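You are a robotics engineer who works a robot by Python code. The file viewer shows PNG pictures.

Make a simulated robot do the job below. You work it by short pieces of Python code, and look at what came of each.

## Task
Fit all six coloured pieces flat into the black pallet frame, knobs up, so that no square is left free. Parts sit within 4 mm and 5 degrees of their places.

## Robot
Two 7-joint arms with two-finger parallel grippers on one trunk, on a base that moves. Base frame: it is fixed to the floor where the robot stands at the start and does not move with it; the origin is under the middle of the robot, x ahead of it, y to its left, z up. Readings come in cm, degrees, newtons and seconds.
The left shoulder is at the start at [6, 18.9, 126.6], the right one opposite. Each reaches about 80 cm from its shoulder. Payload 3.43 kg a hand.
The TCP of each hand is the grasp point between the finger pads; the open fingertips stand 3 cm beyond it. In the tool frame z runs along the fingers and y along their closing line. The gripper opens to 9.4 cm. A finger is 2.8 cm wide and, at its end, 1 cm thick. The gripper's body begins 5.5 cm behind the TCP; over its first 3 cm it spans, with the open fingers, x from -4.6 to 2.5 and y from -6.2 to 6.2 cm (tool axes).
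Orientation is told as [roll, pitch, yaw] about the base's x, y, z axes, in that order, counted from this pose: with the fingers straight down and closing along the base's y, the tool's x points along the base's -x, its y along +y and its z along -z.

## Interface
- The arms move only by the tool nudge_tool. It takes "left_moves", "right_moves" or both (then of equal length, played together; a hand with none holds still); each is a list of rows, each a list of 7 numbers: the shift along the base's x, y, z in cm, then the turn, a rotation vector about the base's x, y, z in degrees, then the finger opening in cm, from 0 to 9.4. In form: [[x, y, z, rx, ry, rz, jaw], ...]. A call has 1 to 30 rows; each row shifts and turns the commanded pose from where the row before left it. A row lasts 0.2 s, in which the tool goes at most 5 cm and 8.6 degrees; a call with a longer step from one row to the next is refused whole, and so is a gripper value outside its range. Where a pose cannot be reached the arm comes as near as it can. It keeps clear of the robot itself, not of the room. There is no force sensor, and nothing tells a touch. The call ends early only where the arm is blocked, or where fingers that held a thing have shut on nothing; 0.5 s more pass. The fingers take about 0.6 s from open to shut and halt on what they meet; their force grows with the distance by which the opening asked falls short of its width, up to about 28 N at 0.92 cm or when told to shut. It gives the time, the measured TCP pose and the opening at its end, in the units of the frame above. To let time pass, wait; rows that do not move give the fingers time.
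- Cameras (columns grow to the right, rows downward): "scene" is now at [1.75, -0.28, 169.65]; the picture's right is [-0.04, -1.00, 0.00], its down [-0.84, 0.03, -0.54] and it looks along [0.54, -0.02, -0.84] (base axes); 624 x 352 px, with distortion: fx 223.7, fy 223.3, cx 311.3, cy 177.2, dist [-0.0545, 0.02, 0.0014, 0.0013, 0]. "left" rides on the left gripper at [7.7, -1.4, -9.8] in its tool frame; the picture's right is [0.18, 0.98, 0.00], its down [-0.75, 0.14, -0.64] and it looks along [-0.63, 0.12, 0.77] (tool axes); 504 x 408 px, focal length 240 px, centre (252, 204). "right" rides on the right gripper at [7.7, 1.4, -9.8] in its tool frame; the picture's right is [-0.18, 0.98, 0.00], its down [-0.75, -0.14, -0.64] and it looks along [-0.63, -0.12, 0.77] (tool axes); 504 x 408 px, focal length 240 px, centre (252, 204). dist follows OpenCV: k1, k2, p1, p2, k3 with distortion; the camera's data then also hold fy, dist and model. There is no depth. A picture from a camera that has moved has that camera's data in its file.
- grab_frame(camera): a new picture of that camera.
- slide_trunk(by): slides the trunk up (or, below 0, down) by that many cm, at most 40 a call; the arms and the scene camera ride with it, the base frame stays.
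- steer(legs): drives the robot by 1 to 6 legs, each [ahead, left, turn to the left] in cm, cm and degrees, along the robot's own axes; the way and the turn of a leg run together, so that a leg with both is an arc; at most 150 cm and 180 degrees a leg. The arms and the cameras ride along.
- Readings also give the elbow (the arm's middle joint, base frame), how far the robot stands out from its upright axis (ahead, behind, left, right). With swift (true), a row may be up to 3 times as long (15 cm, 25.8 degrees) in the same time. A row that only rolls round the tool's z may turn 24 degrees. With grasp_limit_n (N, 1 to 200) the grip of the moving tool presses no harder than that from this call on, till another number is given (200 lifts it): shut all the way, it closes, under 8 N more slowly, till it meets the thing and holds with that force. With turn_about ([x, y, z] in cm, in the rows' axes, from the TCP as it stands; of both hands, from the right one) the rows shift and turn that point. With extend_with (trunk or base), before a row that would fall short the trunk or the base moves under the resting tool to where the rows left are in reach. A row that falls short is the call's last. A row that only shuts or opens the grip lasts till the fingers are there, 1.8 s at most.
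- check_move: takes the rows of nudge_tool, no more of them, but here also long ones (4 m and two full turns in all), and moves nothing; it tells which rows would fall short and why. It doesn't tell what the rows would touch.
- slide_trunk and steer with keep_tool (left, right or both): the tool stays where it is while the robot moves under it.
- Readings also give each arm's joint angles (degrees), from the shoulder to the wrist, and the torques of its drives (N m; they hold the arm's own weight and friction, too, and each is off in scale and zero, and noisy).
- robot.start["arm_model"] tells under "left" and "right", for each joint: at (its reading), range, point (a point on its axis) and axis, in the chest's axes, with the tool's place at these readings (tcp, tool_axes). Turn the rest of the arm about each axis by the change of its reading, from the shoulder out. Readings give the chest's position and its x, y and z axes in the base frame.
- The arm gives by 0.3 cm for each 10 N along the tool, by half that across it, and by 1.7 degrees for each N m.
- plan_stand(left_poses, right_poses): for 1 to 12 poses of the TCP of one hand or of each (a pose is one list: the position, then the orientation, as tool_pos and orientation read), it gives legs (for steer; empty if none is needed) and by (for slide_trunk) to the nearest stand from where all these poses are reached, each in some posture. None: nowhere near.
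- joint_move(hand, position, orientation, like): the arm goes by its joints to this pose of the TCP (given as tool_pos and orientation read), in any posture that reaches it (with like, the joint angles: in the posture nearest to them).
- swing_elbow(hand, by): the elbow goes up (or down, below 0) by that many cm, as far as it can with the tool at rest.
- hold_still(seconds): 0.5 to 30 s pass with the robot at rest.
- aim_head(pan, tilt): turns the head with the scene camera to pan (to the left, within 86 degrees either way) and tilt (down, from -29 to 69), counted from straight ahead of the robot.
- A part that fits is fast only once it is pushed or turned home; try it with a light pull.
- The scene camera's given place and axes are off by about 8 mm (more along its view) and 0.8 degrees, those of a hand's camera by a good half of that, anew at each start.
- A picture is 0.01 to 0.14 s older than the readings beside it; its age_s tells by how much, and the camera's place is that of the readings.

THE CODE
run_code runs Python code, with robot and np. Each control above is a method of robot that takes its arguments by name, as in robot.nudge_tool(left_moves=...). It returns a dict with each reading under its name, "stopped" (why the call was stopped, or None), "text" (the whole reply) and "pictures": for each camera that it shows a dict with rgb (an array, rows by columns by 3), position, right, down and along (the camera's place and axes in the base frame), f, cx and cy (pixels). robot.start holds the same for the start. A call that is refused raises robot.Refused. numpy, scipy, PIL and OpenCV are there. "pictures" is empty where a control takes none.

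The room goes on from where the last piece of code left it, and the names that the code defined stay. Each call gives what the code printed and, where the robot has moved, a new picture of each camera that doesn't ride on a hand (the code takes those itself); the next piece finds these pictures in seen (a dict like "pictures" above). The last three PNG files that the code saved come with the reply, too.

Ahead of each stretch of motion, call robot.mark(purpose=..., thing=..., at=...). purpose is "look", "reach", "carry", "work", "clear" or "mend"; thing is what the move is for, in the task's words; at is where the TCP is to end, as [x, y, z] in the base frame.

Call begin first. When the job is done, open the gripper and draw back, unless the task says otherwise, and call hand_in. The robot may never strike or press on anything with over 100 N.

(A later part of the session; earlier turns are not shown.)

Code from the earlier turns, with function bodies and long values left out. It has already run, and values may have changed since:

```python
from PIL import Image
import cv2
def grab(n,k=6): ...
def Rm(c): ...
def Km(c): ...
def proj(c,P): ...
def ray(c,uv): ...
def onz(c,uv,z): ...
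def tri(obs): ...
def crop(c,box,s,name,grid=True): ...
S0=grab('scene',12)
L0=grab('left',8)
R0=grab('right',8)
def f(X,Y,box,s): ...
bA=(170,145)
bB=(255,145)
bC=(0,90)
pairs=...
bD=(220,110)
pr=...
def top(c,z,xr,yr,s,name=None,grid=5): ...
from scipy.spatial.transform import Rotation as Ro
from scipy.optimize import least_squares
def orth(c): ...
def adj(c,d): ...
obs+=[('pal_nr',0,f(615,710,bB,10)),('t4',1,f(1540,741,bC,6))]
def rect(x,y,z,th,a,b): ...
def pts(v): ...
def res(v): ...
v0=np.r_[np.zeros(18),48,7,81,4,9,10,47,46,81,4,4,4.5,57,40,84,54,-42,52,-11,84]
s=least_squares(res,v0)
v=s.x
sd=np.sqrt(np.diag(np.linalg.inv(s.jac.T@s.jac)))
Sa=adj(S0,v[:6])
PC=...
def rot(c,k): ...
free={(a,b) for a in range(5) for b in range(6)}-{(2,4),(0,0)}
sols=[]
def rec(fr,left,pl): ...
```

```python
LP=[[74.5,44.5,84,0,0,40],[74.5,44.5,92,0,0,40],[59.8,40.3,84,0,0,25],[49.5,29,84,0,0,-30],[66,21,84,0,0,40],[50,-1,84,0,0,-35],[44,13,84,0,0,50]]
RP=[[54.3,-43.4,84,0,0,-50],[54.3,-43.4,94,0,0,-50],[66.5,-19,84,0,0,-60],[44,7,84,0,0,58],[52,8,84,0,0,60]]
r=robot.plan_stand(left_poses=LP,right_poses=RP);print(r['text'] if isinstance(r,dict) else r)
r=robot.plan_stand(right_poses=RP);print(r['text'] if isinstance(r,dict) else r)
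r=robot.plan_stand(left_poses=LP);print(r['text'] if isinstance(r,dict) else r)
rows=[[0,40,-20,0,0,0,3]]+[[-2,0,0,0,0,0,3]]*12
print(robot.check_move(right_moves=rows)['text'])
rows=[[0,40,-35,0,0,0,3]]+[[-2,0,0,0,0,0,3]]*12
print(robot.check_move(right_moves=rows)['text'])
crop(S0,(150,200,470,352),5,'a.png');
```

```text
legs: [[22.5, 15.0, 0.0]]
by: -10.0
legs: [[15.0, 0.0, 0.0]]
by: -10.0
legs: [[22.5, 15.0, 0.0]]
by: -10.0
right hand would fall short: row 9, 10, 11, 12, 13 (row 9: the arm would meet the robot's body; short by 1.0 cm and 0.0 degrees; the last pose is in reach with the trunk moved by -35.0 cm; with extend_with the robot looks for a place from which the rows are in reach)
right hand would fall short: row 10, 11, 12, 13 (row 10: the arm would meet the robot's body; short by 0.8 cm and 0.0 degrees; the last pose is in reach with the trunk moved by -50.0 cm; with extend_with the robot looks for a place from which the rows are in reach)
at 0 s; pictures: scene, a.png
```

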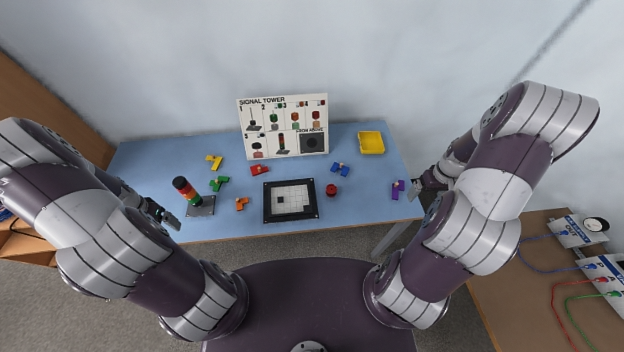

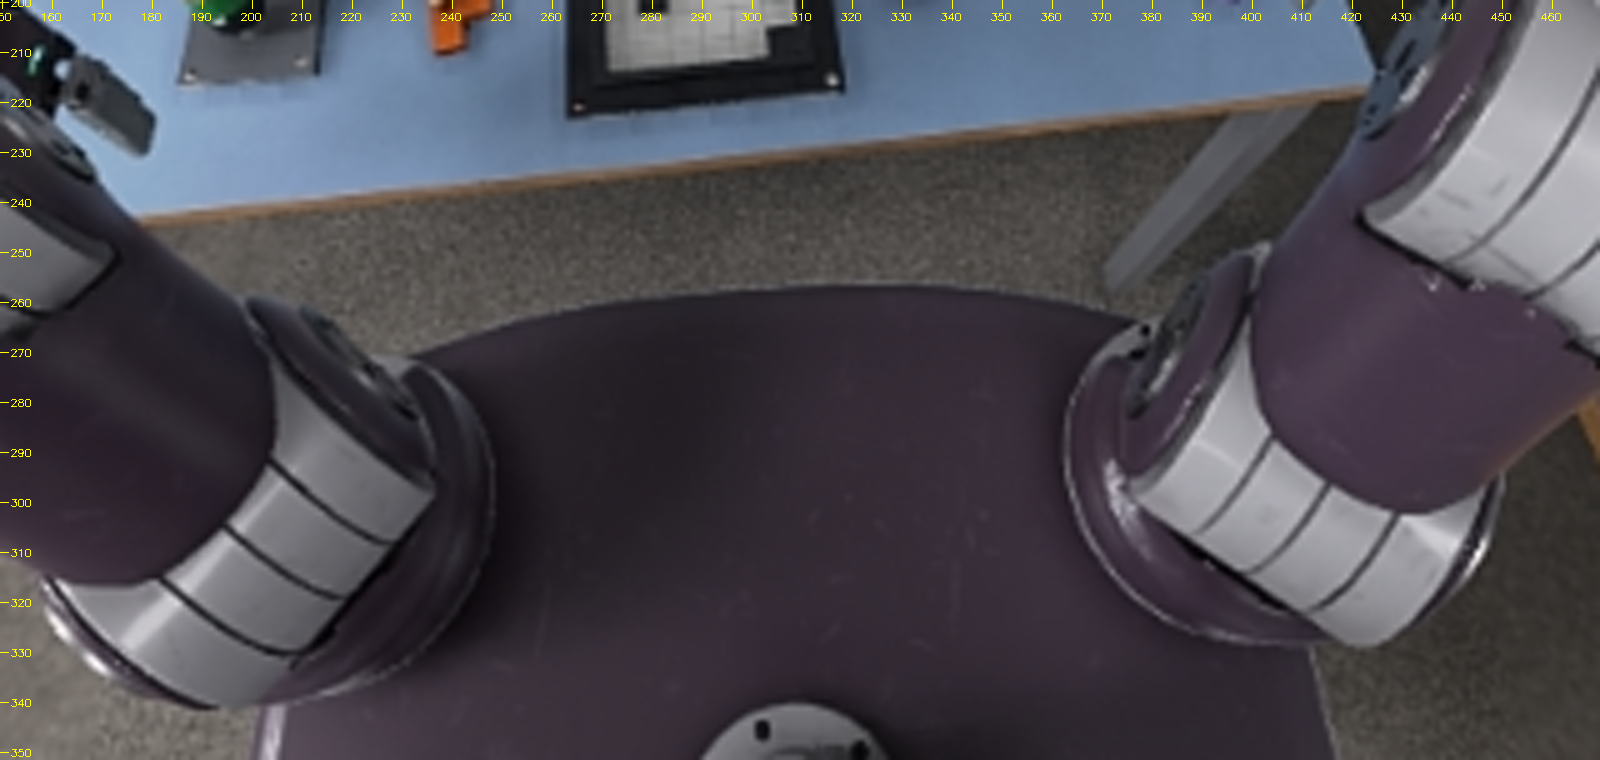

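```python
st=robot.start
for off in ([17,15,0],[17.5,13,0]):
  for h,PP in (('left',LP),('right',RP)):
    for P in PP:
        d=np.array(P[:3])-off-np.array(st[h+'_tool_pos'])
        print(off,h,P,robot.check_move(**{h+'_moves':[[*d,0,0,P[5],3]]})['text'])
```

```text
[17, 15, 0] left [74.5, 44.5, 84, 0, 0, 40] every row is in reach
[17, 15, 0] left [74.5, 44.5, 92, 0, 0, 40] every row is in reach
[17, 15, 0] left [59.8, 40.3, 84, 0, 0, 25] every row is in reach
[17, 15, 0] left [49.5, 29, 84, 0, 0, -30] every row is in reach
[17, 15, 0] left [66, 21, 84, 0, 0, 40] every row is in reach
[17, 15, 0] left [50, -1, 84, 0, 0, -35] every row is in reach
[17, 15, 0] left [44, 13, 84, 0, 0, 50] every row is in reach
[17, 15, 0] right [54.3, -43.4, 84, 0, 0, -50] every row is in reach
[17, 15, 0] right [54.3, -43.4, 94, 0, 0, -50] every row is in reach
[17, 15, 0] right [66.5, -19, 84, 0, 0, -60] every row is in reach
[17, 15, 0] right [44, 7, 84, 0, 0, 58] every row is in reach
[17, 15, 0] right [52, 8, 84, 0, 0, 60] every row is in reach
[17.5, 13, 0] left [74.5, 44.5, 84, 0, 0, 40] every row is in reach
[17.5, 13, 0] left [74.5, 44.5, 92, 0, 0, 40] every row is in reach
[17.5, 13, 0] left [59.8, 40.3, 84, 0, 0, 25] every row is in reach
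[17.5, 13, 0] left [49.5, 29, 84, 0, 0, -30] every row is in reach
[17.5, 13, 0] left [66, 21, 84, 0, 0, 40] every row is in reach
[17.5, 13, 0] left [50, -1, 84, 0, 0, -35] every row is in reach
[17.5, 13, 0] left [44, 13, 84, 0, 0, 50] every row is in reach
[17.5, 13, 0] right [54.3, -43.4, 84, 0, 0, -50] every row is in reach
[17.5, 13, 0] right [54.3, -43.4, 94, 0, 0, -50] every row is in reach
[17.5, 13, 0] right [66.5, -19, 84, 0, 0, -60] every row is in reach
[17.5, 13, 0] right [44, 7, 84, 0, 0, 58] every row is in reach
[17.5, 13, 0] right [52, 8, 84, 0, 0, 60] every row is in reach
at 0 s; pictures: scene
```

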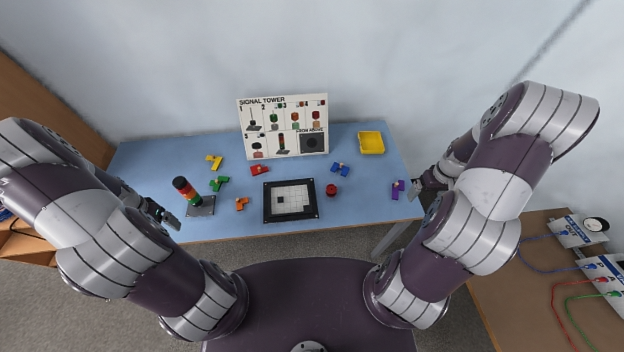

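```python
print(onz(Sa,[(120,142),(105,175)],80))
robot.mark(purpose='reach',thing='purple piece',at=[54.3,-43.4,84.5])
r=robot.steer(legs=[[17,15,0]]);print(r['text'])
S1=grab('scene',8);L1=grab('left');R1=grab('right')
def show(c,name,s=2.5): Image.fromarray(cv2.resize(np.clip(c['rgb'],0,255).astype(np.uint8),None,fx=s,fy=s,interpolation=cv2.INTER_CUBIC)).save(name)
show(L1,'a.png',2);show(R1,'b.png',2)
S1a=adj(S1,v[:6]);top(S1a,80.6,(25,95),(-55,65),14,'c.png');
for c in (S1,L1,R1): print({k:(list(x) if hasattr(x,'__len__') and k!='model' else x) for k,x in c.items() if k in('position','right','down','along')})
```

```text
[[ 89.61 100.3   80.  ]
 [ 67.43  98.38  80.  ]]
clock: 2.2
left_tool_pos: [46.48, 60.95, 104.85]
left_orientation: [-0.1, 0.3, 0.0]
left_grip_width: 9.41
left_joint angles: [49.1, 25.7, 23.7, 105.5, -0.1, 25.1, -49.0]
left_joint torques: [0.62, -11.06, -7.54, -2.71, 0.21, -0.09, -0.12]
left_elbow: [36.81, 49.95, 148.65]
right_tool_pos: [51.92, -25.41, 108.22]
right_orientation: [0.0, 0.2, 0.0]
right_grip_width: 9.43
right_joint angles: [36.7, 23.0, 18.9, 108.5, -0.2, 29.6, -36.6]
right_joint torques: [0.55, -11.09, -8.66, -3.91, -0.06, -0.11, -0.09]
right_elbow: [38.21, -15.61, 150.56]
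trunk travel left (down, up): [-83.8, 15.2]
robot x, y, heading: [16.97, 14.81, -0.0]
stands out: [40.4, 24.2, 52.2, 46.4]
chest position: [17.16, 14.97, 126.62]
chest axes: [[1.0, 0.0, -0.002], [0.0, 1.0, -0.0009], [0.002, 0.0009, 1.0]]
head pan, tilt: [-2.3, 57.0]
{'position': [np.float64(18.86), np.float64(14.73), np.float64(169.65)], 'right': [np.float64(-0.0409), np.float64(-0.9992), np.float64(0.001)], 'down': [np.float64(-0.8389), np.float64(0.0338), np.float64(-0.5433)], 'along': [np.float64(0.5428), np.float64(-0.0231), np.float64(-0.8395)]}
{'position': [np.float64(38.87), np.float64(59.66), np.float64(114.59)], 'right': [np.float64(-0.1827), np.float64(0.9832), np.float64(-0.001)], 'down': [np.float64(0.7562), np.float64(0.1412), np.float64(0.639)], 'along': [np.float64(0.6284), np.float64(0.1161), np.float64(-0.7692)]}
{'position': [np.float64(44.25), np.float64(-23.82), np.float64(117.98)], 'right': [np.float64(0.1835), np.float64(0.983), np.float64(-0.0031)], 'down': [np.float64(0.7554), np.float64(-0.139), np.float64(0.6403)], 'along': [np.float64(0.629), np.float64(-0.1199), np.float64(-0.7681)]}
at 2 s; pictures: scene, a.png, b.png, c.png
```

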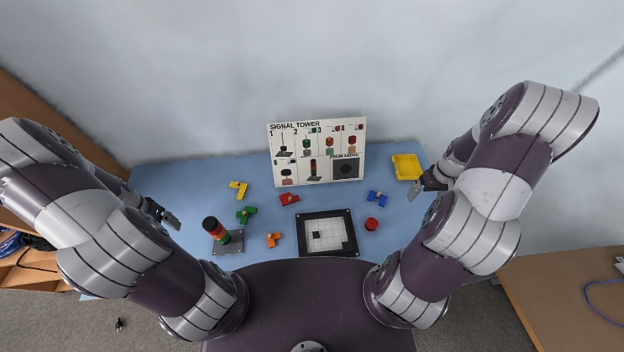

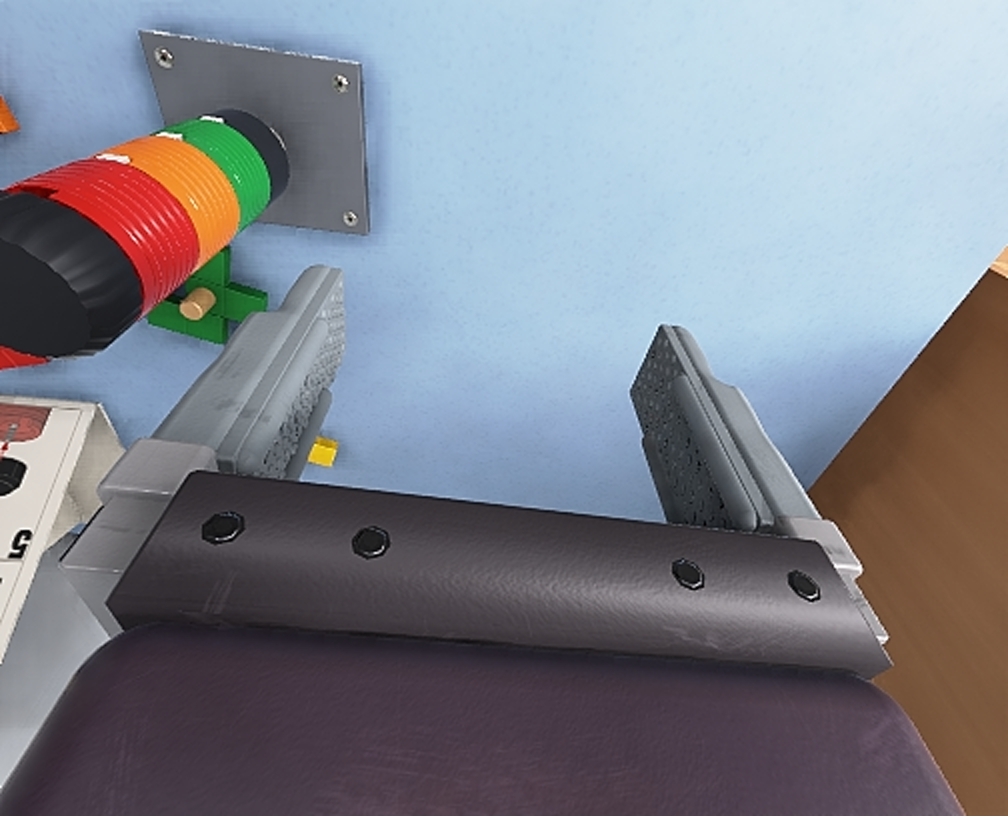

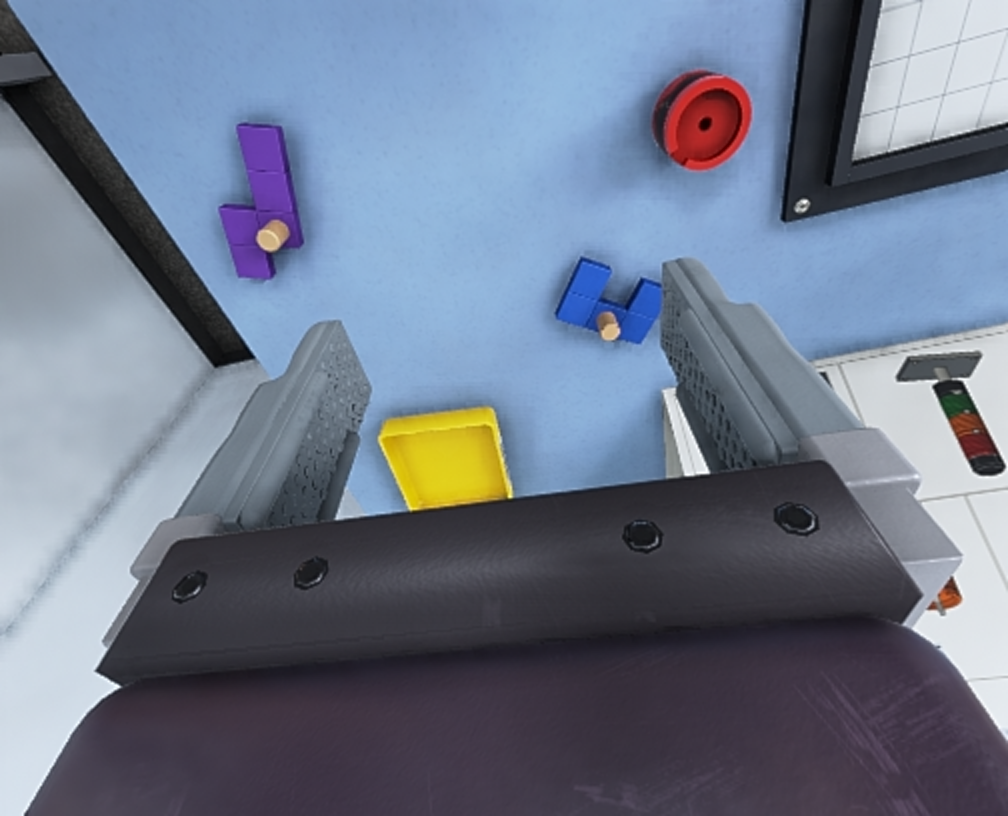

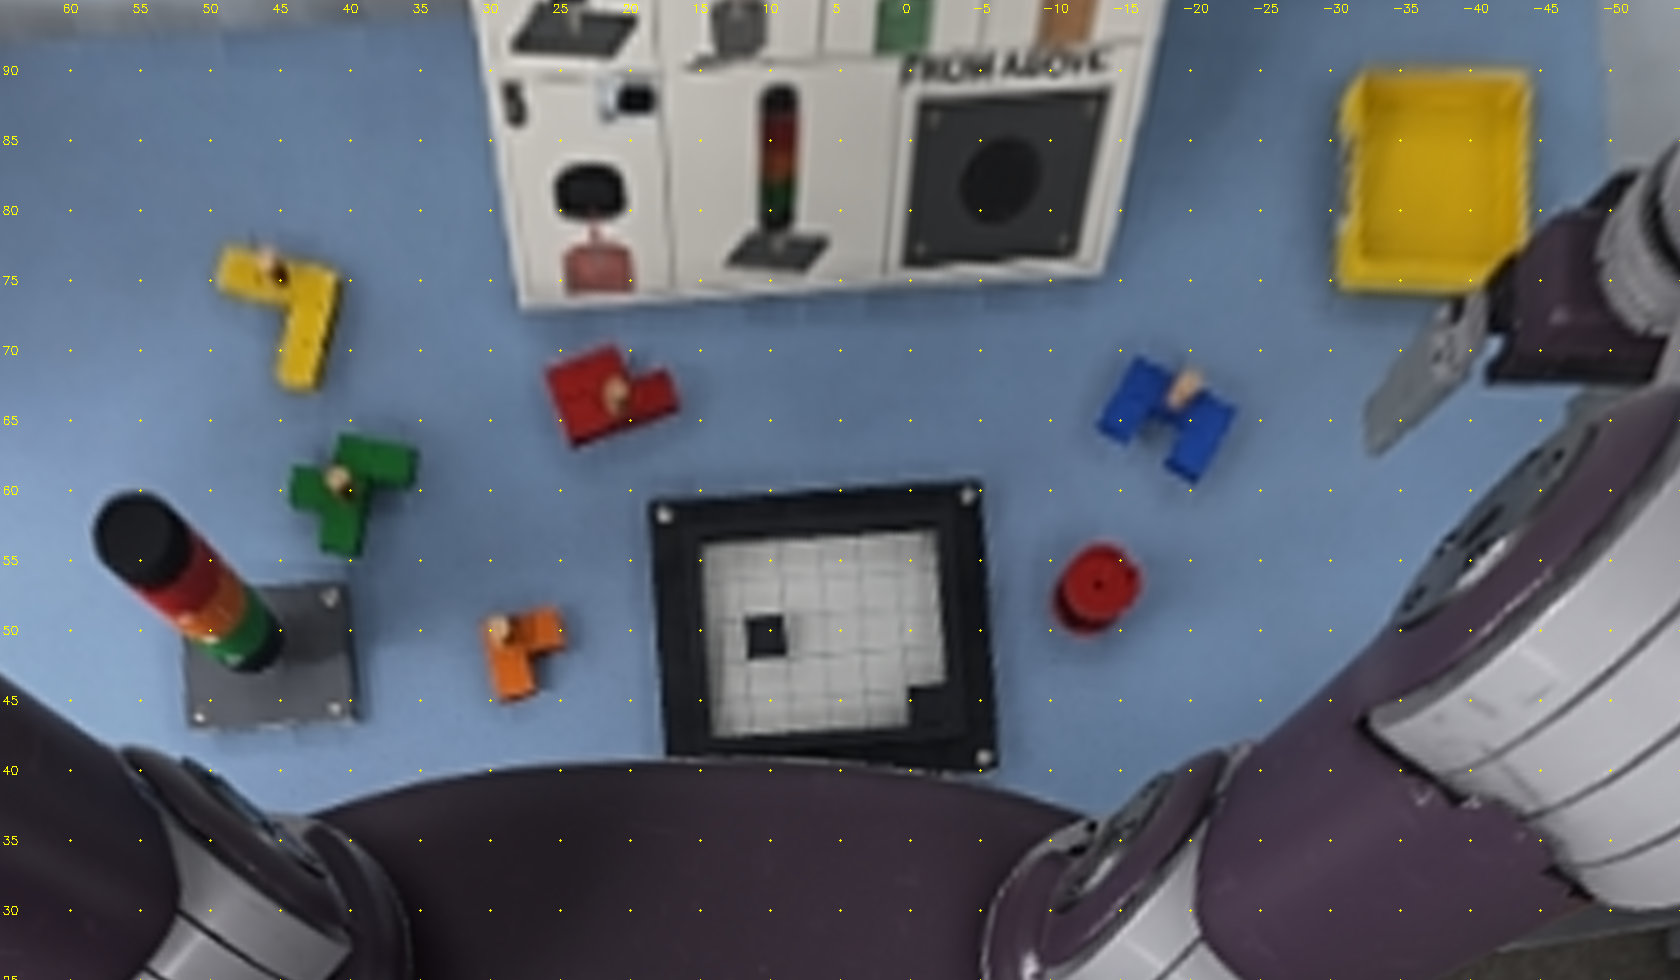

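```python
from scipy.interpolate import PchipInterpolator
last=r
CMD={'left':np.array([46.53,60.96,104.87,0.]),'right':np.array([51.88,-25.30,108.2,0.])}
JAW={'left':9.4,'right':9.4}
def traj(h,wps,vmax=4.2,wmax=8.0,nmin=2):
    # wps: list of [x,y,z,yaw]; smooth path through them with eased start and end
    W=np.array([CMD[h]]+[list(w) for w in wps],float)
    cost=lambda D: np.maximum(np.linalg.norm(D[:,:3],axis=1)/vmax,np.abs(D[:,3])/wmax)
    u=np.r_[0,np.cumsum(np.maximum(cost(np.diff(W,axis=0)),1e-6))]
    Q=PchipInterpolator(u,W)(np.linspace(0,u[-1],600))
    s=np.r_[0,np.cumsum(cost(np.diff(Q,axis=0))+1e-12)]
    n=nmin
    while True:
        k=np.arange(n); w=np.minimum(1,np.minimum((k+.7)/2.2,(n-1-k+.6)/2.6))
        if w.sum()>=s[-1]: break
        n+=1
    t=np.r_[0,np.cumsum(w)]/w.sum()*s[-1]
    return np.array([np.interp(t,s,Q[:,i]) for i in range(4)]).T
def go(h,wps,jaw=None,jr=(0.1,0.8),tilt=(0,0),pre=None,post=None,**kw):
    global last
    ex={k:kw.pop(k) for k in list(kw) if k in('grasp_limit_n',)}
    T=traj(h,wps,**kw);D=np.diff(T,axis=0);n=len(D)
    j0=JAW[h] if pre is None else pre
    j1=j0 if jaw is None else jaw
    js=np.interp((np.arange(n)+1)/n,jr,[j0,j1])
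    rows=[[d[0],d[1],d[2],tilt[0]/n,tilt[1]/n,d[3],j] for d,j in zip(D,js)]
    if pre is not None: rows=[[0,0,0,0,0,0,pre]]+rows
    if post is not None: rows=rows+[[0,0,0,0,0,0,j1],[0,0,0,0,0,0,post]]
    rows=[[float(x) for x in r_] for r_ in rows]
    ck=robot.check_move(**{h+'_moves':rows})['text']
    if 'every row' not in ck: print('NOT MOVED',ck); return None
    last=robot.nudge_tool(**{h+'_moves':rows},**ex)
    CMD[h]=T[-1].copy();JAW[h]=rows[-1][6]
    print(len(rows),'rows; stopped',last['stopped'],'cmd',CMD[h],'read',last[h+'_tool_pos'],last[h+'_orientation'],'jaw',last[h+'_grip_width'],'j',last[h+'_joint angles'],'chest',last['chest position'])
    return last
VIEWS={}
def snap(h,name,k=5):
    c=grab(h,k); c['hand']=h
    if h!='scene':
        c['jaw']=last[h+'_grip_width'];c['cmd']=CMD[h].copy();c['tp']=np.array(last[h+'_tool_pos']);c['to']=np.array(last[h+'_orientation'])
    VIEWS[name]=c; return c
for n,c,h,rr in (('L0',L0,'left',st),('R0',R0,'right',st),('L1',L1,'left',r),('R1',R1,'right',r)):
    c.update(hand=h,jaw=9.4,tp=np.array(rr[h+'_tool_pos']),to=np.array(rr[h+'_orientation']));VIEWS[n]=c
S0['hand']=S1['hand']='scene';VIEWS['S0']=S0;VIEWS['S1']=S1
print(tri([(adj(R0,v[12:18]),pr['pk'][1]),(adj(R1,v[12:18]),(271/2-.5,238/2-.5))]))
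robot.mark(purpose='reach',thing='purple piece',at=[54.3,-43.4,84.5])
go('right',[[54.3,-43.4,92,-14]],jaw=4.0)
c=snap('right','R2');show(c,'a.png');print(c['position'],Rm(c))
```

```text
(array([ 54.05, -43.3 ,  82.7 ]), [array([ 0.5, -0.8]), array([-0.6,  1. ])])
8 rows; stopped None cmd [ 54.3 -43.4  92.  -14. ] read [54.07, -43.39, 91.95] [-0.3, 0.2, -14.0] jaw 4.02 j [51.6, 68.0, 11.2, 63.3, -0.5, 37.4, -37.2] chest [17.1, 14.91, 126.46]
[ 46.93 -40.21 101.79] [[ 0.42  0.91 -0.01]
 [ 0.7  -0.32  0.64]
 [ 0.58 -0.27 -0.77]]
at 5 s; pictures: scene, a.png
```

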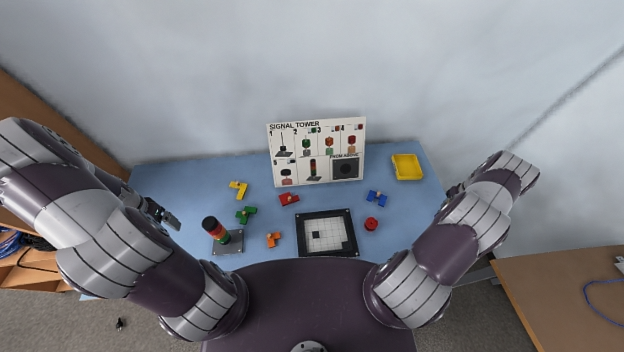

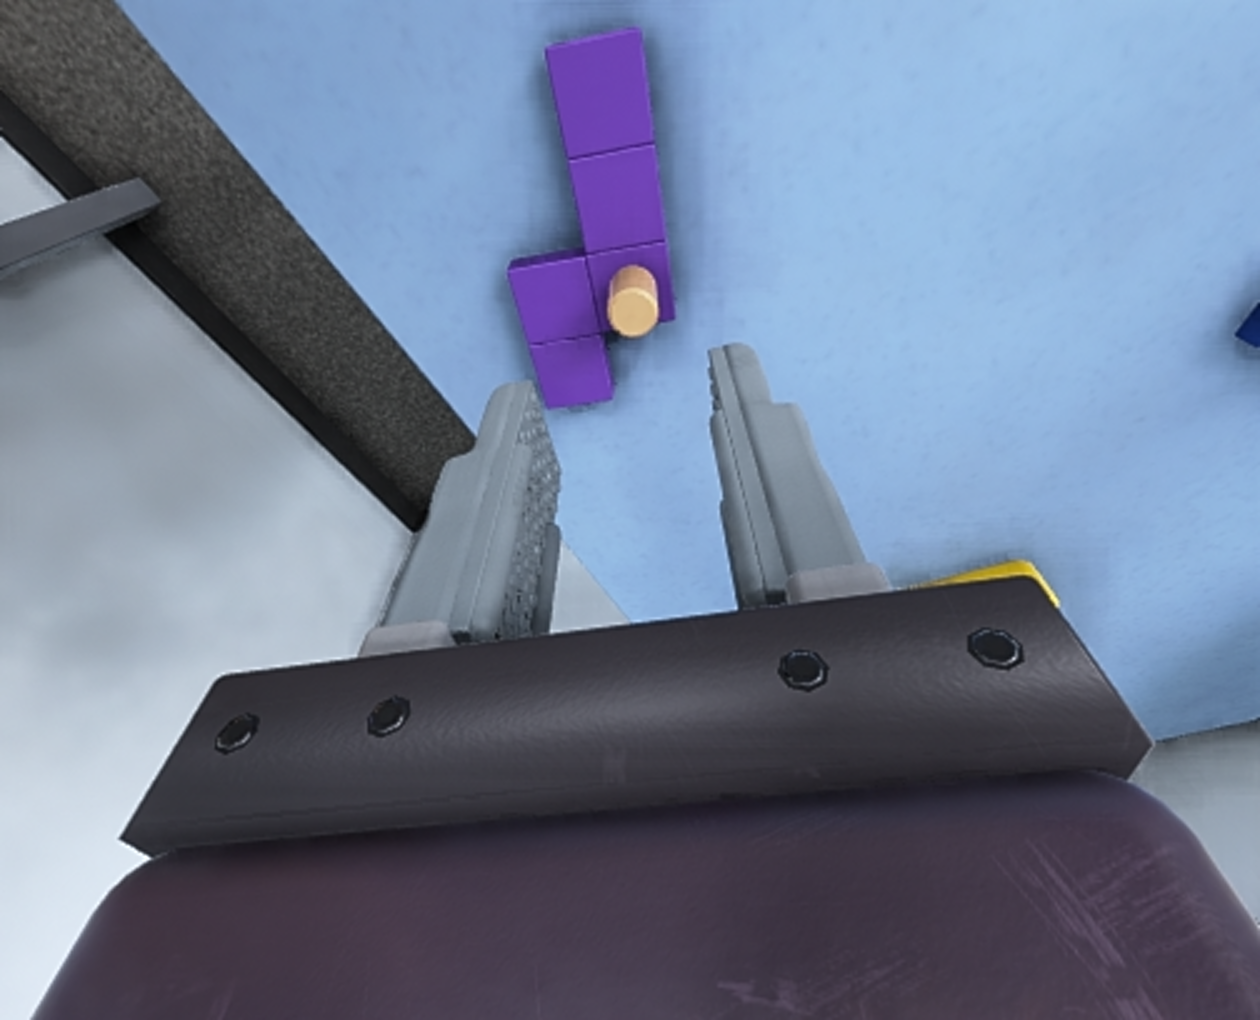

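```python
from scipy.ndimage import map_coordinates
PAR={};PRI={}
def par(k,val,sig): PAR[k]=np.array(val,float);PRI[k]=(np.array(val,float),np.array(sig,float)*np.ones(len(val)))
par('dim',[2.8,.12,1.0,.75,2.0,79.8],[.2,.1,.4,.2,.6,2])   # pitch, inset, thickness, knob r, knob h, table z
par('pal',[49.45,6.12,3.71,80.55,1.0,0.05],[2,2,3,1,.4,.2])    # x,y,angle,floor z,wall height,extra
par('scr',[9.35,10.84,0.1],[.5,.5,.2]);par('tow',v[24:30],2);par('redl',v[35:38],2)
par('m_scene',np.zeros(6),[.5,.5,.8,.5,.5,.5]);par('m_left',np.zeros(6),.3);par('m_right',np.zeros(6),.3)
PAR['m_scene'][:]=v[:6];PAR['m_left'][:]=v[6:12];PAR['m_right'][:]=v[12:18]
for n,q in dict(yellow=[74.7,44.6,-11],green=[59.8,40.25,-10],orange=[49.4,28.7,10],red=[66,21,20],blue=[66.3,-19,-28],purple=[54.05,-43.3,-14]).items(): par(n+':0',q,[3,3,20])
def outline(cells):
    cs=set(cells);E={}
    for a,b in cells:
        if (a,b-1) not in cs:E[(a-.5,b-.5)]=(a+.5,b-.5)
        if (a+1,b) not in cs:E[(a+.5,b-.5)]=(a+.5,b+.5)
        if (a,b+1) not in cs:E[(a+.5,b+.5)]=(a-.5,b+.5)
        if (a-1,b) not in cs:E[(a-.5,b+.5)]=(a-.5,b-.5)
    p0=next(iter(E));P=[p0]
    while E[P[-1]]!=p0:P.append(E[P[-1]])
    P=np.array(P);d1=P-np.roll(P,1,0);d2=np.roll(P,-1,0)-P;k=np.abs(d1-d2).sum(1)>0
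    inn=lambda d:np.c_[-d[:,1],d[:,0]]
    return P[k],(inn(d1)+inn(d2))[k]
OUT={n:outline(c) for n,c in PC.items()}
def Rz(t): t=np.radians(t);return np.array([[np.cos(t),-np.sin(t),0],[np.sin(t),np.cos(t),0],[0,0,1]])
def pose(o,P):
    q=P[o]
    if o=='pal': return Rz(q[2]),np.array([q[0],q[1],q[3]])
    if o.endswith(':0'): return Rz(q[2]),np.array([q[0],q[1],P['dim'][5]])
    if len(q)==3: return Rz(q[2]),np.array([q[0],q[1],P['pal'][3]])
    return Ro.from_rotvec(np.radians([q[4],q[5],0])).as_matrix()@Rz(q[2]),np.array([q[0],q[1],q[3]])
POUT=outline([(a-2,b-2.5) for a in range(5) for b in range(6) if (a,b)!=(0,0)]);BOUT=outline([(0,1.5)])
def loop(V,z): V=np.c_[V,np.full(len(V),z)];return np.stack([V,np.roll(V,-1,0)],1)
def segs(o,P,cam):
    a,g,t,rk,hk,zt=P['dim'];R,T=pose(o,P);cl=(cam-T)@R
    if o=='pal':
        hw,e=P['pal'][4:6];V=POUT[0]*a-POUT[1]*e;B=BOUT[0]*a+BOUT[1]*P['blk'][0]
        S=[loop(V[::-1],hw),loop(V[::-1],0),loop(B,hw),loop(B,0)];K=['top','bot','top','bot']
        S.append(np.array([[[i*a,-3*a,0],[i*a,3*a,0]] for i in(-1.5,-.5,.5,1.5)]+[[[-2.5*a,j*a,0],[2.5*a,j*a,0]] for j in range(-2,3)]));K.append('line')
    else:
        n=o.split(':')[0];V=OUT[n][0]*a+OUT[n][1]*g
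        az=np.arctan2(cl[1],cl[0]);an=az+np.radians(np.linspace(95,265,13));C=np.c_[np.cos(an),np.sin(an)]*rk*1.005
        an2=az+np.radians(np.linspace(-75,75,11));C2=np.c_[np.cos(an2),np.sin(an2)]*rk*1.005
        b=np.arccos(min(1,rk/np.hypot(*cl[:2])))
        sil=np.array([[[rk*np.cos(az+s*b),rk*np.sin(az+s*b),z] for z in(t,t+hk)] for s in(-1,1)])
        S=[loop(V,t),loop(V,0),loop(C,t+hk)[:-1],loop(C2,t)[:-1],sil];K=['top','bot','arc','arc','sil']
    return np.concatenate(S)@R.T+T,sum([[k]*len(s_) for k,s_ in zip(K,S)],[])
par('blk',[0.05],.2)
def boxes(o,P):
    a,g,t,rk,hk,zt=P['dim']
    if o=='pal':
        hw,e=P['pal'][4:6];X,Y=2.5*a+e,3*a+e;w=1.2;b=P['blk'][0]
        return [([X,-Y-w,0],[X+w,Y+w,hw]),([-X-w,-Y-w,0],[-X,Y+w,hw]),([-X,Y,0],[X,Y+w,hw]),([-X,-Y-w,0],[X,-Y,hw]),([-X,-Y,0],[-1.5*a-e,-2*a-e,hw]),([-.5*a+b,a+b,0],[.5*a-b,2*a-b,hw])]
    cs=PC[o.split(':')[0]];h=a/2-g;B=[([-rk,-rk,t+.001],[rk,rk,t+hk])]
    for c in cs:
        for d in((1,0),(0,1)):
            if (c[0]+d[0],c[1]+d[1]) in cs:B.append(([c[0]*a-h,c[1]*a-h,0],[(c[0]+d[0])*a+h,(c[1]+d[1])*a+h,t]))
    return B
def hit(cam,X,R,T,B,m):
    c=(cam-T)@R;D=(X-T)@R-c;D[np.abs(D)<1e-9]=1e-9;H=np.zeros(len(X),bool)
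    for lo,hi in B:
        t1=(np.array(lo)-m-c)/D;t2=(np.array(hi)+m-c)/D
        tn=np.minimum(t1,t2).max(1);tf=np.maximum(t1,t2).min(1);H|=(tn<tf)&(tn<1)&(tf>0)
    return H
# nominal mounts, in a hand frame whose axes are the base's at yaw 0
def nom(h):
    s=1 if h=='left' else -1;p_=np.radians(50.0)
    R=np.array([[0,1,0],[np.sin(p_),0,np.cos(p_)],[np.cos(p_),0,-np.sin(p_)]])@Rz(s*10.6).T
    return dict(position=np.array([-7.7,-s*1.4,9.8]),right=R[0],down=R[1],along=R[2],f=240.2,cx=252.,cy=204.)
def toolof(c,m):
    R=Rm(c).T@Rm(m); return R,c['position']-R@m['position']
def cam(n,P): c=VIEWS[n];return adj(c,P['m_'+c['hand']]+P['v_'+n])
def handof(n,P=PAR):
    h=VIEWS[n]['hand'];return toolof(cam(n,P),adj(nom(h),P['m_'+h]))
def fboxes(j):
    B=[([-4.6,-6.5,4.6],[5,6.5,12])][:0]+[([-2.6,-6.5,5.3],[5,6.5,12])]
    for s in(-1,1):
        for w,z0,z1,x in((1.0,-3,0,1.4),(1.7,-.5,6,1.6)):
            ys=sorted([s*j/2,s*(j/2+w)]);B.append(([-x,ys[0],z0],[x,ys[1],z1]))
    return B
STATE={n:n+':0' for n in PC};SC={};MEAS={}
def addview(n,state=None):
    SC[n]=['pal']+list((state or STATE).values());par('v_'+n,np.zeros(6),[.08]*3+[.12]*3)
def measure(n,w=3,only=None,step=2.5):
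    c=cam(n,PAR);img=VIEWS[n]['rgb'];H,W=img.shape[:2];out={} if only is None else MEAS.get(n,{})
    for o in (only or SC[n]):
        out.pop(o,None)
        S,K=segs(o,PAR,c['position']);I=[];F=[]
        if (((S.reshape(-1,3)-c['position'])@c['along'])<2).all():continue
        R,T=pose(o,PAR);hh=PAR['pal'][4] if o=='pal' else PAR['dim'][2]
        for i,(s_,k) in enumerate(zip(S,K)):
            if (((s_-c['position'])@c['along'])<2).any():continue
            u=proj(c,s_);Lp=np.linalg.norm(u[1]-u[0])
            if k in('top','bot'):
                d=s_[1]-s_[0];nr=np.cross(d,R[:,2]);facing=nr@(c['position']-s_[0])>0
                if k=='bot' and not facing:continue
                if k=='top' and facing:
                    m_=s_.mean(0);e=proj(c,[m_,m_-R[:,2]*hh]);e=e[1]-e[0];tt=(u[1]-u[0])/Lp
                    if abs(e[0]*tt[1]-e[1]*tt[0])<max(4,w+2):continue
            if k=='arc':fs=[.5]
            else:
                m=int((Lp-4)/step)
                if m<1:continue
                m=min(m,80);fs=(2+(np.arange(m)+.5)*(Lp-4)/m)/Lp
            I+=[i]*len(fs);F+=list(fs)
        if not I:continue
        I=np.array(I);F=np.array(F);K=np.array(K)[I];X=S[I,0]+(S[I,1]-S[I,0])*F[:,None]
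        u=proj(c,X);tg=proj(c,X+(S[I,1]-S[I,0])*.001)-u;tg/=np.linalg.norm(tg,axis=1)[:,None];N=np.c_[-tg[:,1],tg[:,0]]
        ok=(u[:,0]>w+2)&(u[:,0]<W-w-3)&(u[:,1]>w+2)&(u[:,1]<H-w-3)
        pxs=np.linalg.norm(T-c['position'])/c['f']
        for o2 in SC[n]:
            B=boxes(o2,PAR);RT=pose(o2,PAR)
            if o2!=o: ok&=~hit(c['position'],X+(c['position']-X)*.0,*RT,B,min(.1,1.5*pxs))
            elif o=='pal': ok&=~np.where(K=='line',hit(c['position'],X,*RT,B,4*pxs),hit(c['position'],X,*RT,B,-.02))
            else:
                ok&=~hit(c['position'],X,*RT,B[1:],-.02);ok&=~(hit(c['position'],X,*RT,B[:1],pxs)&((K=='top')|(K=='bot')))
        if VIEWS[n]['hand']!='scene': ok&=~hit(c['position'],X,*handof(n),fboxes(VIEWS[n]['jaw']),.2)
        elif 'mask' in VIEWS[n]: ok&=VIEWS[n]['mask'](u)
        ss=np.arange(-w-1.5,w+1.51,.25);Q=u[:,None]+N[:,None]*ss[None,:,None]
        V=np.mean([np.stack([map_coordinates(img[...,ch],[Q[...,1]+tg[:,1:2]*e,Q[...,0]+tg[:,0:1]*e],order=1,mode='nearest') for ch in range(3)],-1) for e in(-1,0,1)],0)
        G=np.linalg.norm(V[:,9:-3]-V[:,3:-9],axis=2);Y=V.mean(2);Ln=np.minimum(Y[:,12:],Y[:,:-12])-(Y[:,5:-7]+Y[:,6:-6]+Y[:,7:-5])/3
        G=np.where((K=='line')[:,None],np.maximum(Ln,0)*3,G);s2=ss[6:-6]
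        j=(G*np.exp(-.5*(s2/(w*1.0))**2)).argmax(1);dd=np.zeros(len(j))
        for q in range(len(j)):
            g_=G[q];k=j[q]
            while 0<k<len(g_)-1 and max(g_[k-1],g_[k+1])>g_[k]: k+=1 if g_[k+1]>g_[k-1] else -1
            if k<2 or k>len(g_)-3 or g_[k]<18: ok[q]=False;continue
            sl=slice(max(0,k-3),k+4);ww=np.maximum(g_[sl]-.7*g_[k],0);dd[q]=(ww*s2[sl]).sum()/ww.sum()
        if ok.sum()>3: out[o]=(I[ok],F[ok],(u+N*dd[:,None])[ok],N[ok])
    MEAS[n]=out
PTS=[]
def point(k,P):
    if k.startswith('pal_'):
        q=P['pal'];return rect(q[0],q[1],q[3]+P['scr'][2],q[2],*P['scr'][:2])[['nl','fl','fr','nr'].index(k[4:])]
    if k[0]=='t':return rect(*P['tow'])[['t2','t4','t3','t1'].index(k)]
    if k=='red':return P['redl']
    R,T=pose(k,P);return T+R[:,2]*(P['dim'][2]+P['dim'][4])
def vres(n,P):
    c=cam(n,P);r=[np.zeros(0)]
    for o,(I,F,U,N) in MEAS.get(n,{}).items():
        S,_=segs(o,P,c['position']);X=S[I,0]+(S[I,1]-S[I,0])*F[:,None]
        e=((proj(c,X)-U)*N).sum(1);e=np.sign(e)*.5*np.sqrt(np.log1p((e/.5)**2))
        r.append(e/(1.6 if VIEWS[n]['hand']=='scene' else .8))
    for k,n2,uv,sg in PTS:
        if n2==n:r.append((proj(c,point(k,P))[0]-uv)/sg)
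    return np.concatenate(r)
EXTRA=[]
def solve(views,keys=None,it=6):
    dep={n:set(['dim','pal','scr','tow','redl','blk','m_'+VIEWS[n]['hand'],'v_'+n]+SC[n]) for n in views}
    keys=keys or sorted(set().union(*dep.values())|set(k for ks,_ in EXTRA for k in ks));ix={};m=0
    for k in keys: ix[k]=m;m+=len(PAR[k])
    blocks=[(dep[n],(lambda P,n=n:vres(n,P))) for n in views]+EXTRA
    for _ in range(it):
        A=np.zeros((m,m));b=np.zeros(m)
        for k in keys:
            s_=np.arange(len(PAR[k]))+ix[k];A[s_,s_]+=PRI[k][1]**-2.;b[s_]+=(PAR[k]-PRI[k][0])/PRI[k][1]**2
        for ks,fn in blocks:
            ks=[k for k in ks if k in ix]
            if not ks:continue
            r0=fn(PAR);J=np.zeros((len(r0),m))
            for k in ks:
                for i in range(len(PAR[k])):
                    PAR[k][i]+=1e-4;J[:,ix[k]+i]=(fn(PAR)-r0)/1e-4;PAR[k][i]-=1e-4
            A+=J.T@J;b+=J.T@r0
        d=-np.linalg.solve(A,b)
        cost=lambda:sum((fn(PAR)**2).sum() for _,fn in blocks)+sum((((PAR[k]-PRI[k][0])/PRI[k][1])**2).sum() for k in keys)
        c0=cost();old={k:PAR[k].copy() for k in keys}
        for al in(1,.5,.25,.1,0):
            for k in keys:PAR[k]=old[k]+al*d[ix[k]:ix[k]+len(PAR[k])]
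            if cost()<c0:break
        if np.abs(al*d).max()<2e-3:break
    global COV,IX
    COV=np.linalg.inv(A);IX=ix;sd=np.sqrt(np.diag(COV))
    return {k:sd[ix[k]:ix[k]+len(PAR[k])] for k in keys}
def overlay(n,box,s,name,extra=()):
    c=cam(n,PAR);a=crop(VIEWS[n],box,s,None);tp=lambda u:tuple(np.round((u-np.array(box[:2])+.5)*s*16).astype(int).tolist())
    for o,(I,F,U,N) in MEAS.get(n,{}).items():
        S,_=segs(o,PAR,c['position'])
        for i in set(I): u=proj(c,S[i]);cv2.line(a,tp(u[0]),tp(u[1]),(0,255,255),1,cv2.LINE_AA,4)
        for u in U: cv2.circle(a,tp(u),24,(255,0,255),-1,cv2.LINE_AA,4)
    for s_ in extra: u=proj(c,s_);cv2.line(a,tp(u[0]),tp(u[1]),(255,255,0),1,cv2.LINE_AA,4)
    Image.fromarray(a).save(name)
def fing(n):
    R,T=handof(n);j=VIEWS[n]['jaw']/2
    return [np.array(e)@R.T+T for s in(-j,j) for e in([[-1.4,s,-3],[1.4,s,-3]],[[-1.4,s,-3],[-1.4,s,0]],[[1.4,s,-3],[1.4,s,0]])]
for n in VIEWS: addview(n)
for k,i,uv in obs: PTS.append(({'gk':'green:0','pk':'purple:0'}.get(k,k),['S0','L0','R0'][i],np.array(uv),.4))
h2=lambda x,y,s=2:np.array([x/s-.5,y/s-.5])
PTS+=[('purple:0','R1',h2(271,238),.7),('purple:0','R2',h2(632,311,2.5),.7),('blue:0','R1',h2(611,332),.7),('pal_fr','R1',h2(802,206),.5),('red','R1',h2(705,124),.7),
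('t1','L1',h2(164,56),.5),('t2','L1',h2(341,82),.5),('t4','L1',h2(350,218),.5),('green:0','L1',h2(191,309),1)]
VIEWS['S1']['mask']=lambda u:(u[:,0]<392)&(u[:,1]<255)
solve(list(VIEWS))
for w in(3,2):
    for n in VIEWS: measure(n,w)
    sd=solve(list(VIEWS))
for k in sd: print(k,PAR[k],sd[k])
overlay('R2',(160,0,360,220),6,'a.png',fing('R2'));overlay('R1',(90,0,504,220),4,'b.png',fing('R1'));overlay('L0',(0,90,380,270),4.5,'c.png',fing('L0'))
```

```text
blk [0.04] [0.04]
blue:0 [ 66.2  -18.77 -29.2 ] [0.24 0.23 0.74]
dim [ 2.8   0.07  1.13  0.8   2.05 79.8 ] [0.01 0.01 0.06 0.01 0.06 0.24]
green:0 [ 59.47  40.52 -10.72] [0.27 0.25 0.73]
m_left [ 0.1  -0.14 -0.03  0.06 -0.3  -0.13] [0.25 0.23 0.22 0.2  0.2  0.18]
m_right [ 0.24  0.05  0.06 -0.17 -0.22 -0.17] [0.22 0.22 0.21 0.18 0.16 0.16]
m_scene [ 0.26 -0.23 -0.31 -0.38 -0.54 -0.41] [0.38 0.41 0.35 0.26 0.22 0.18]
orange:0 [49.26 29.31 11.15] [0.33 0.31 7.36]
pal [49.38  6.46  3.5  80.63  0.92  0.04] [0.23 0.21 0.2  0.27 0.04 0.03]
purple:0 [ 53.79 -43.02 -15.41] [0.23 0.23 0.23]
red:0 [65.67 21.15 18.72] [0.29 0.27 2.45]
redl [ 51.88 -12.38  83.74] [0.24 0.23 0.29]
scr [ 9.36 10.86  0.01] [0.05 0.06 0.07]
tow [47.89 46.39 80.84  3.4   3.89  4.88] [0.25 0.25 0.24 0.29 0.03 0.03]
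v_L0 [ 0.04 -0.02 -0.01  0.   -0.06 -0.05] [0.07 0.07 0.07 0.1  0.1  0.11]
v_L1 [-0.03  0.01  0.01  0.01  0.01  0.03] [0.07 0.07 0.08 0.11 0.11 0.11]
v_R0 [ 0.05 -0.    0.02 -0.   -0.04 -0.04] [0.07 0.07 0.07 0.1  0.09 0.09]
v_R1 [-0.06 -0.02 -0.06 -0.06  0.06 -0.03] [0.07 0.07 0.06 0.1  0.09 0.09]
v_R2 [ 0.03  0.03  0.05  0.03 -0.05  0.05] [0.07 0.07 0.07 0.11 0.11 0.11]
v_S0 [ 0.   -0.01  0.   -0.02 -0.02 -0.02] [0.08 0.08 0.08 0.09 0.09 0.11]
v_S1 [ 0.   -0.   -0.    0.   -0.01  0.  ] [0.08 0.08 0.08 0.09 0.09 0.11]
yellow:0 [ 74.96  45.57 -16.54] [0.4  0.38 5.75]
at 5 s; pictures: a.png, b.png, c.png
```

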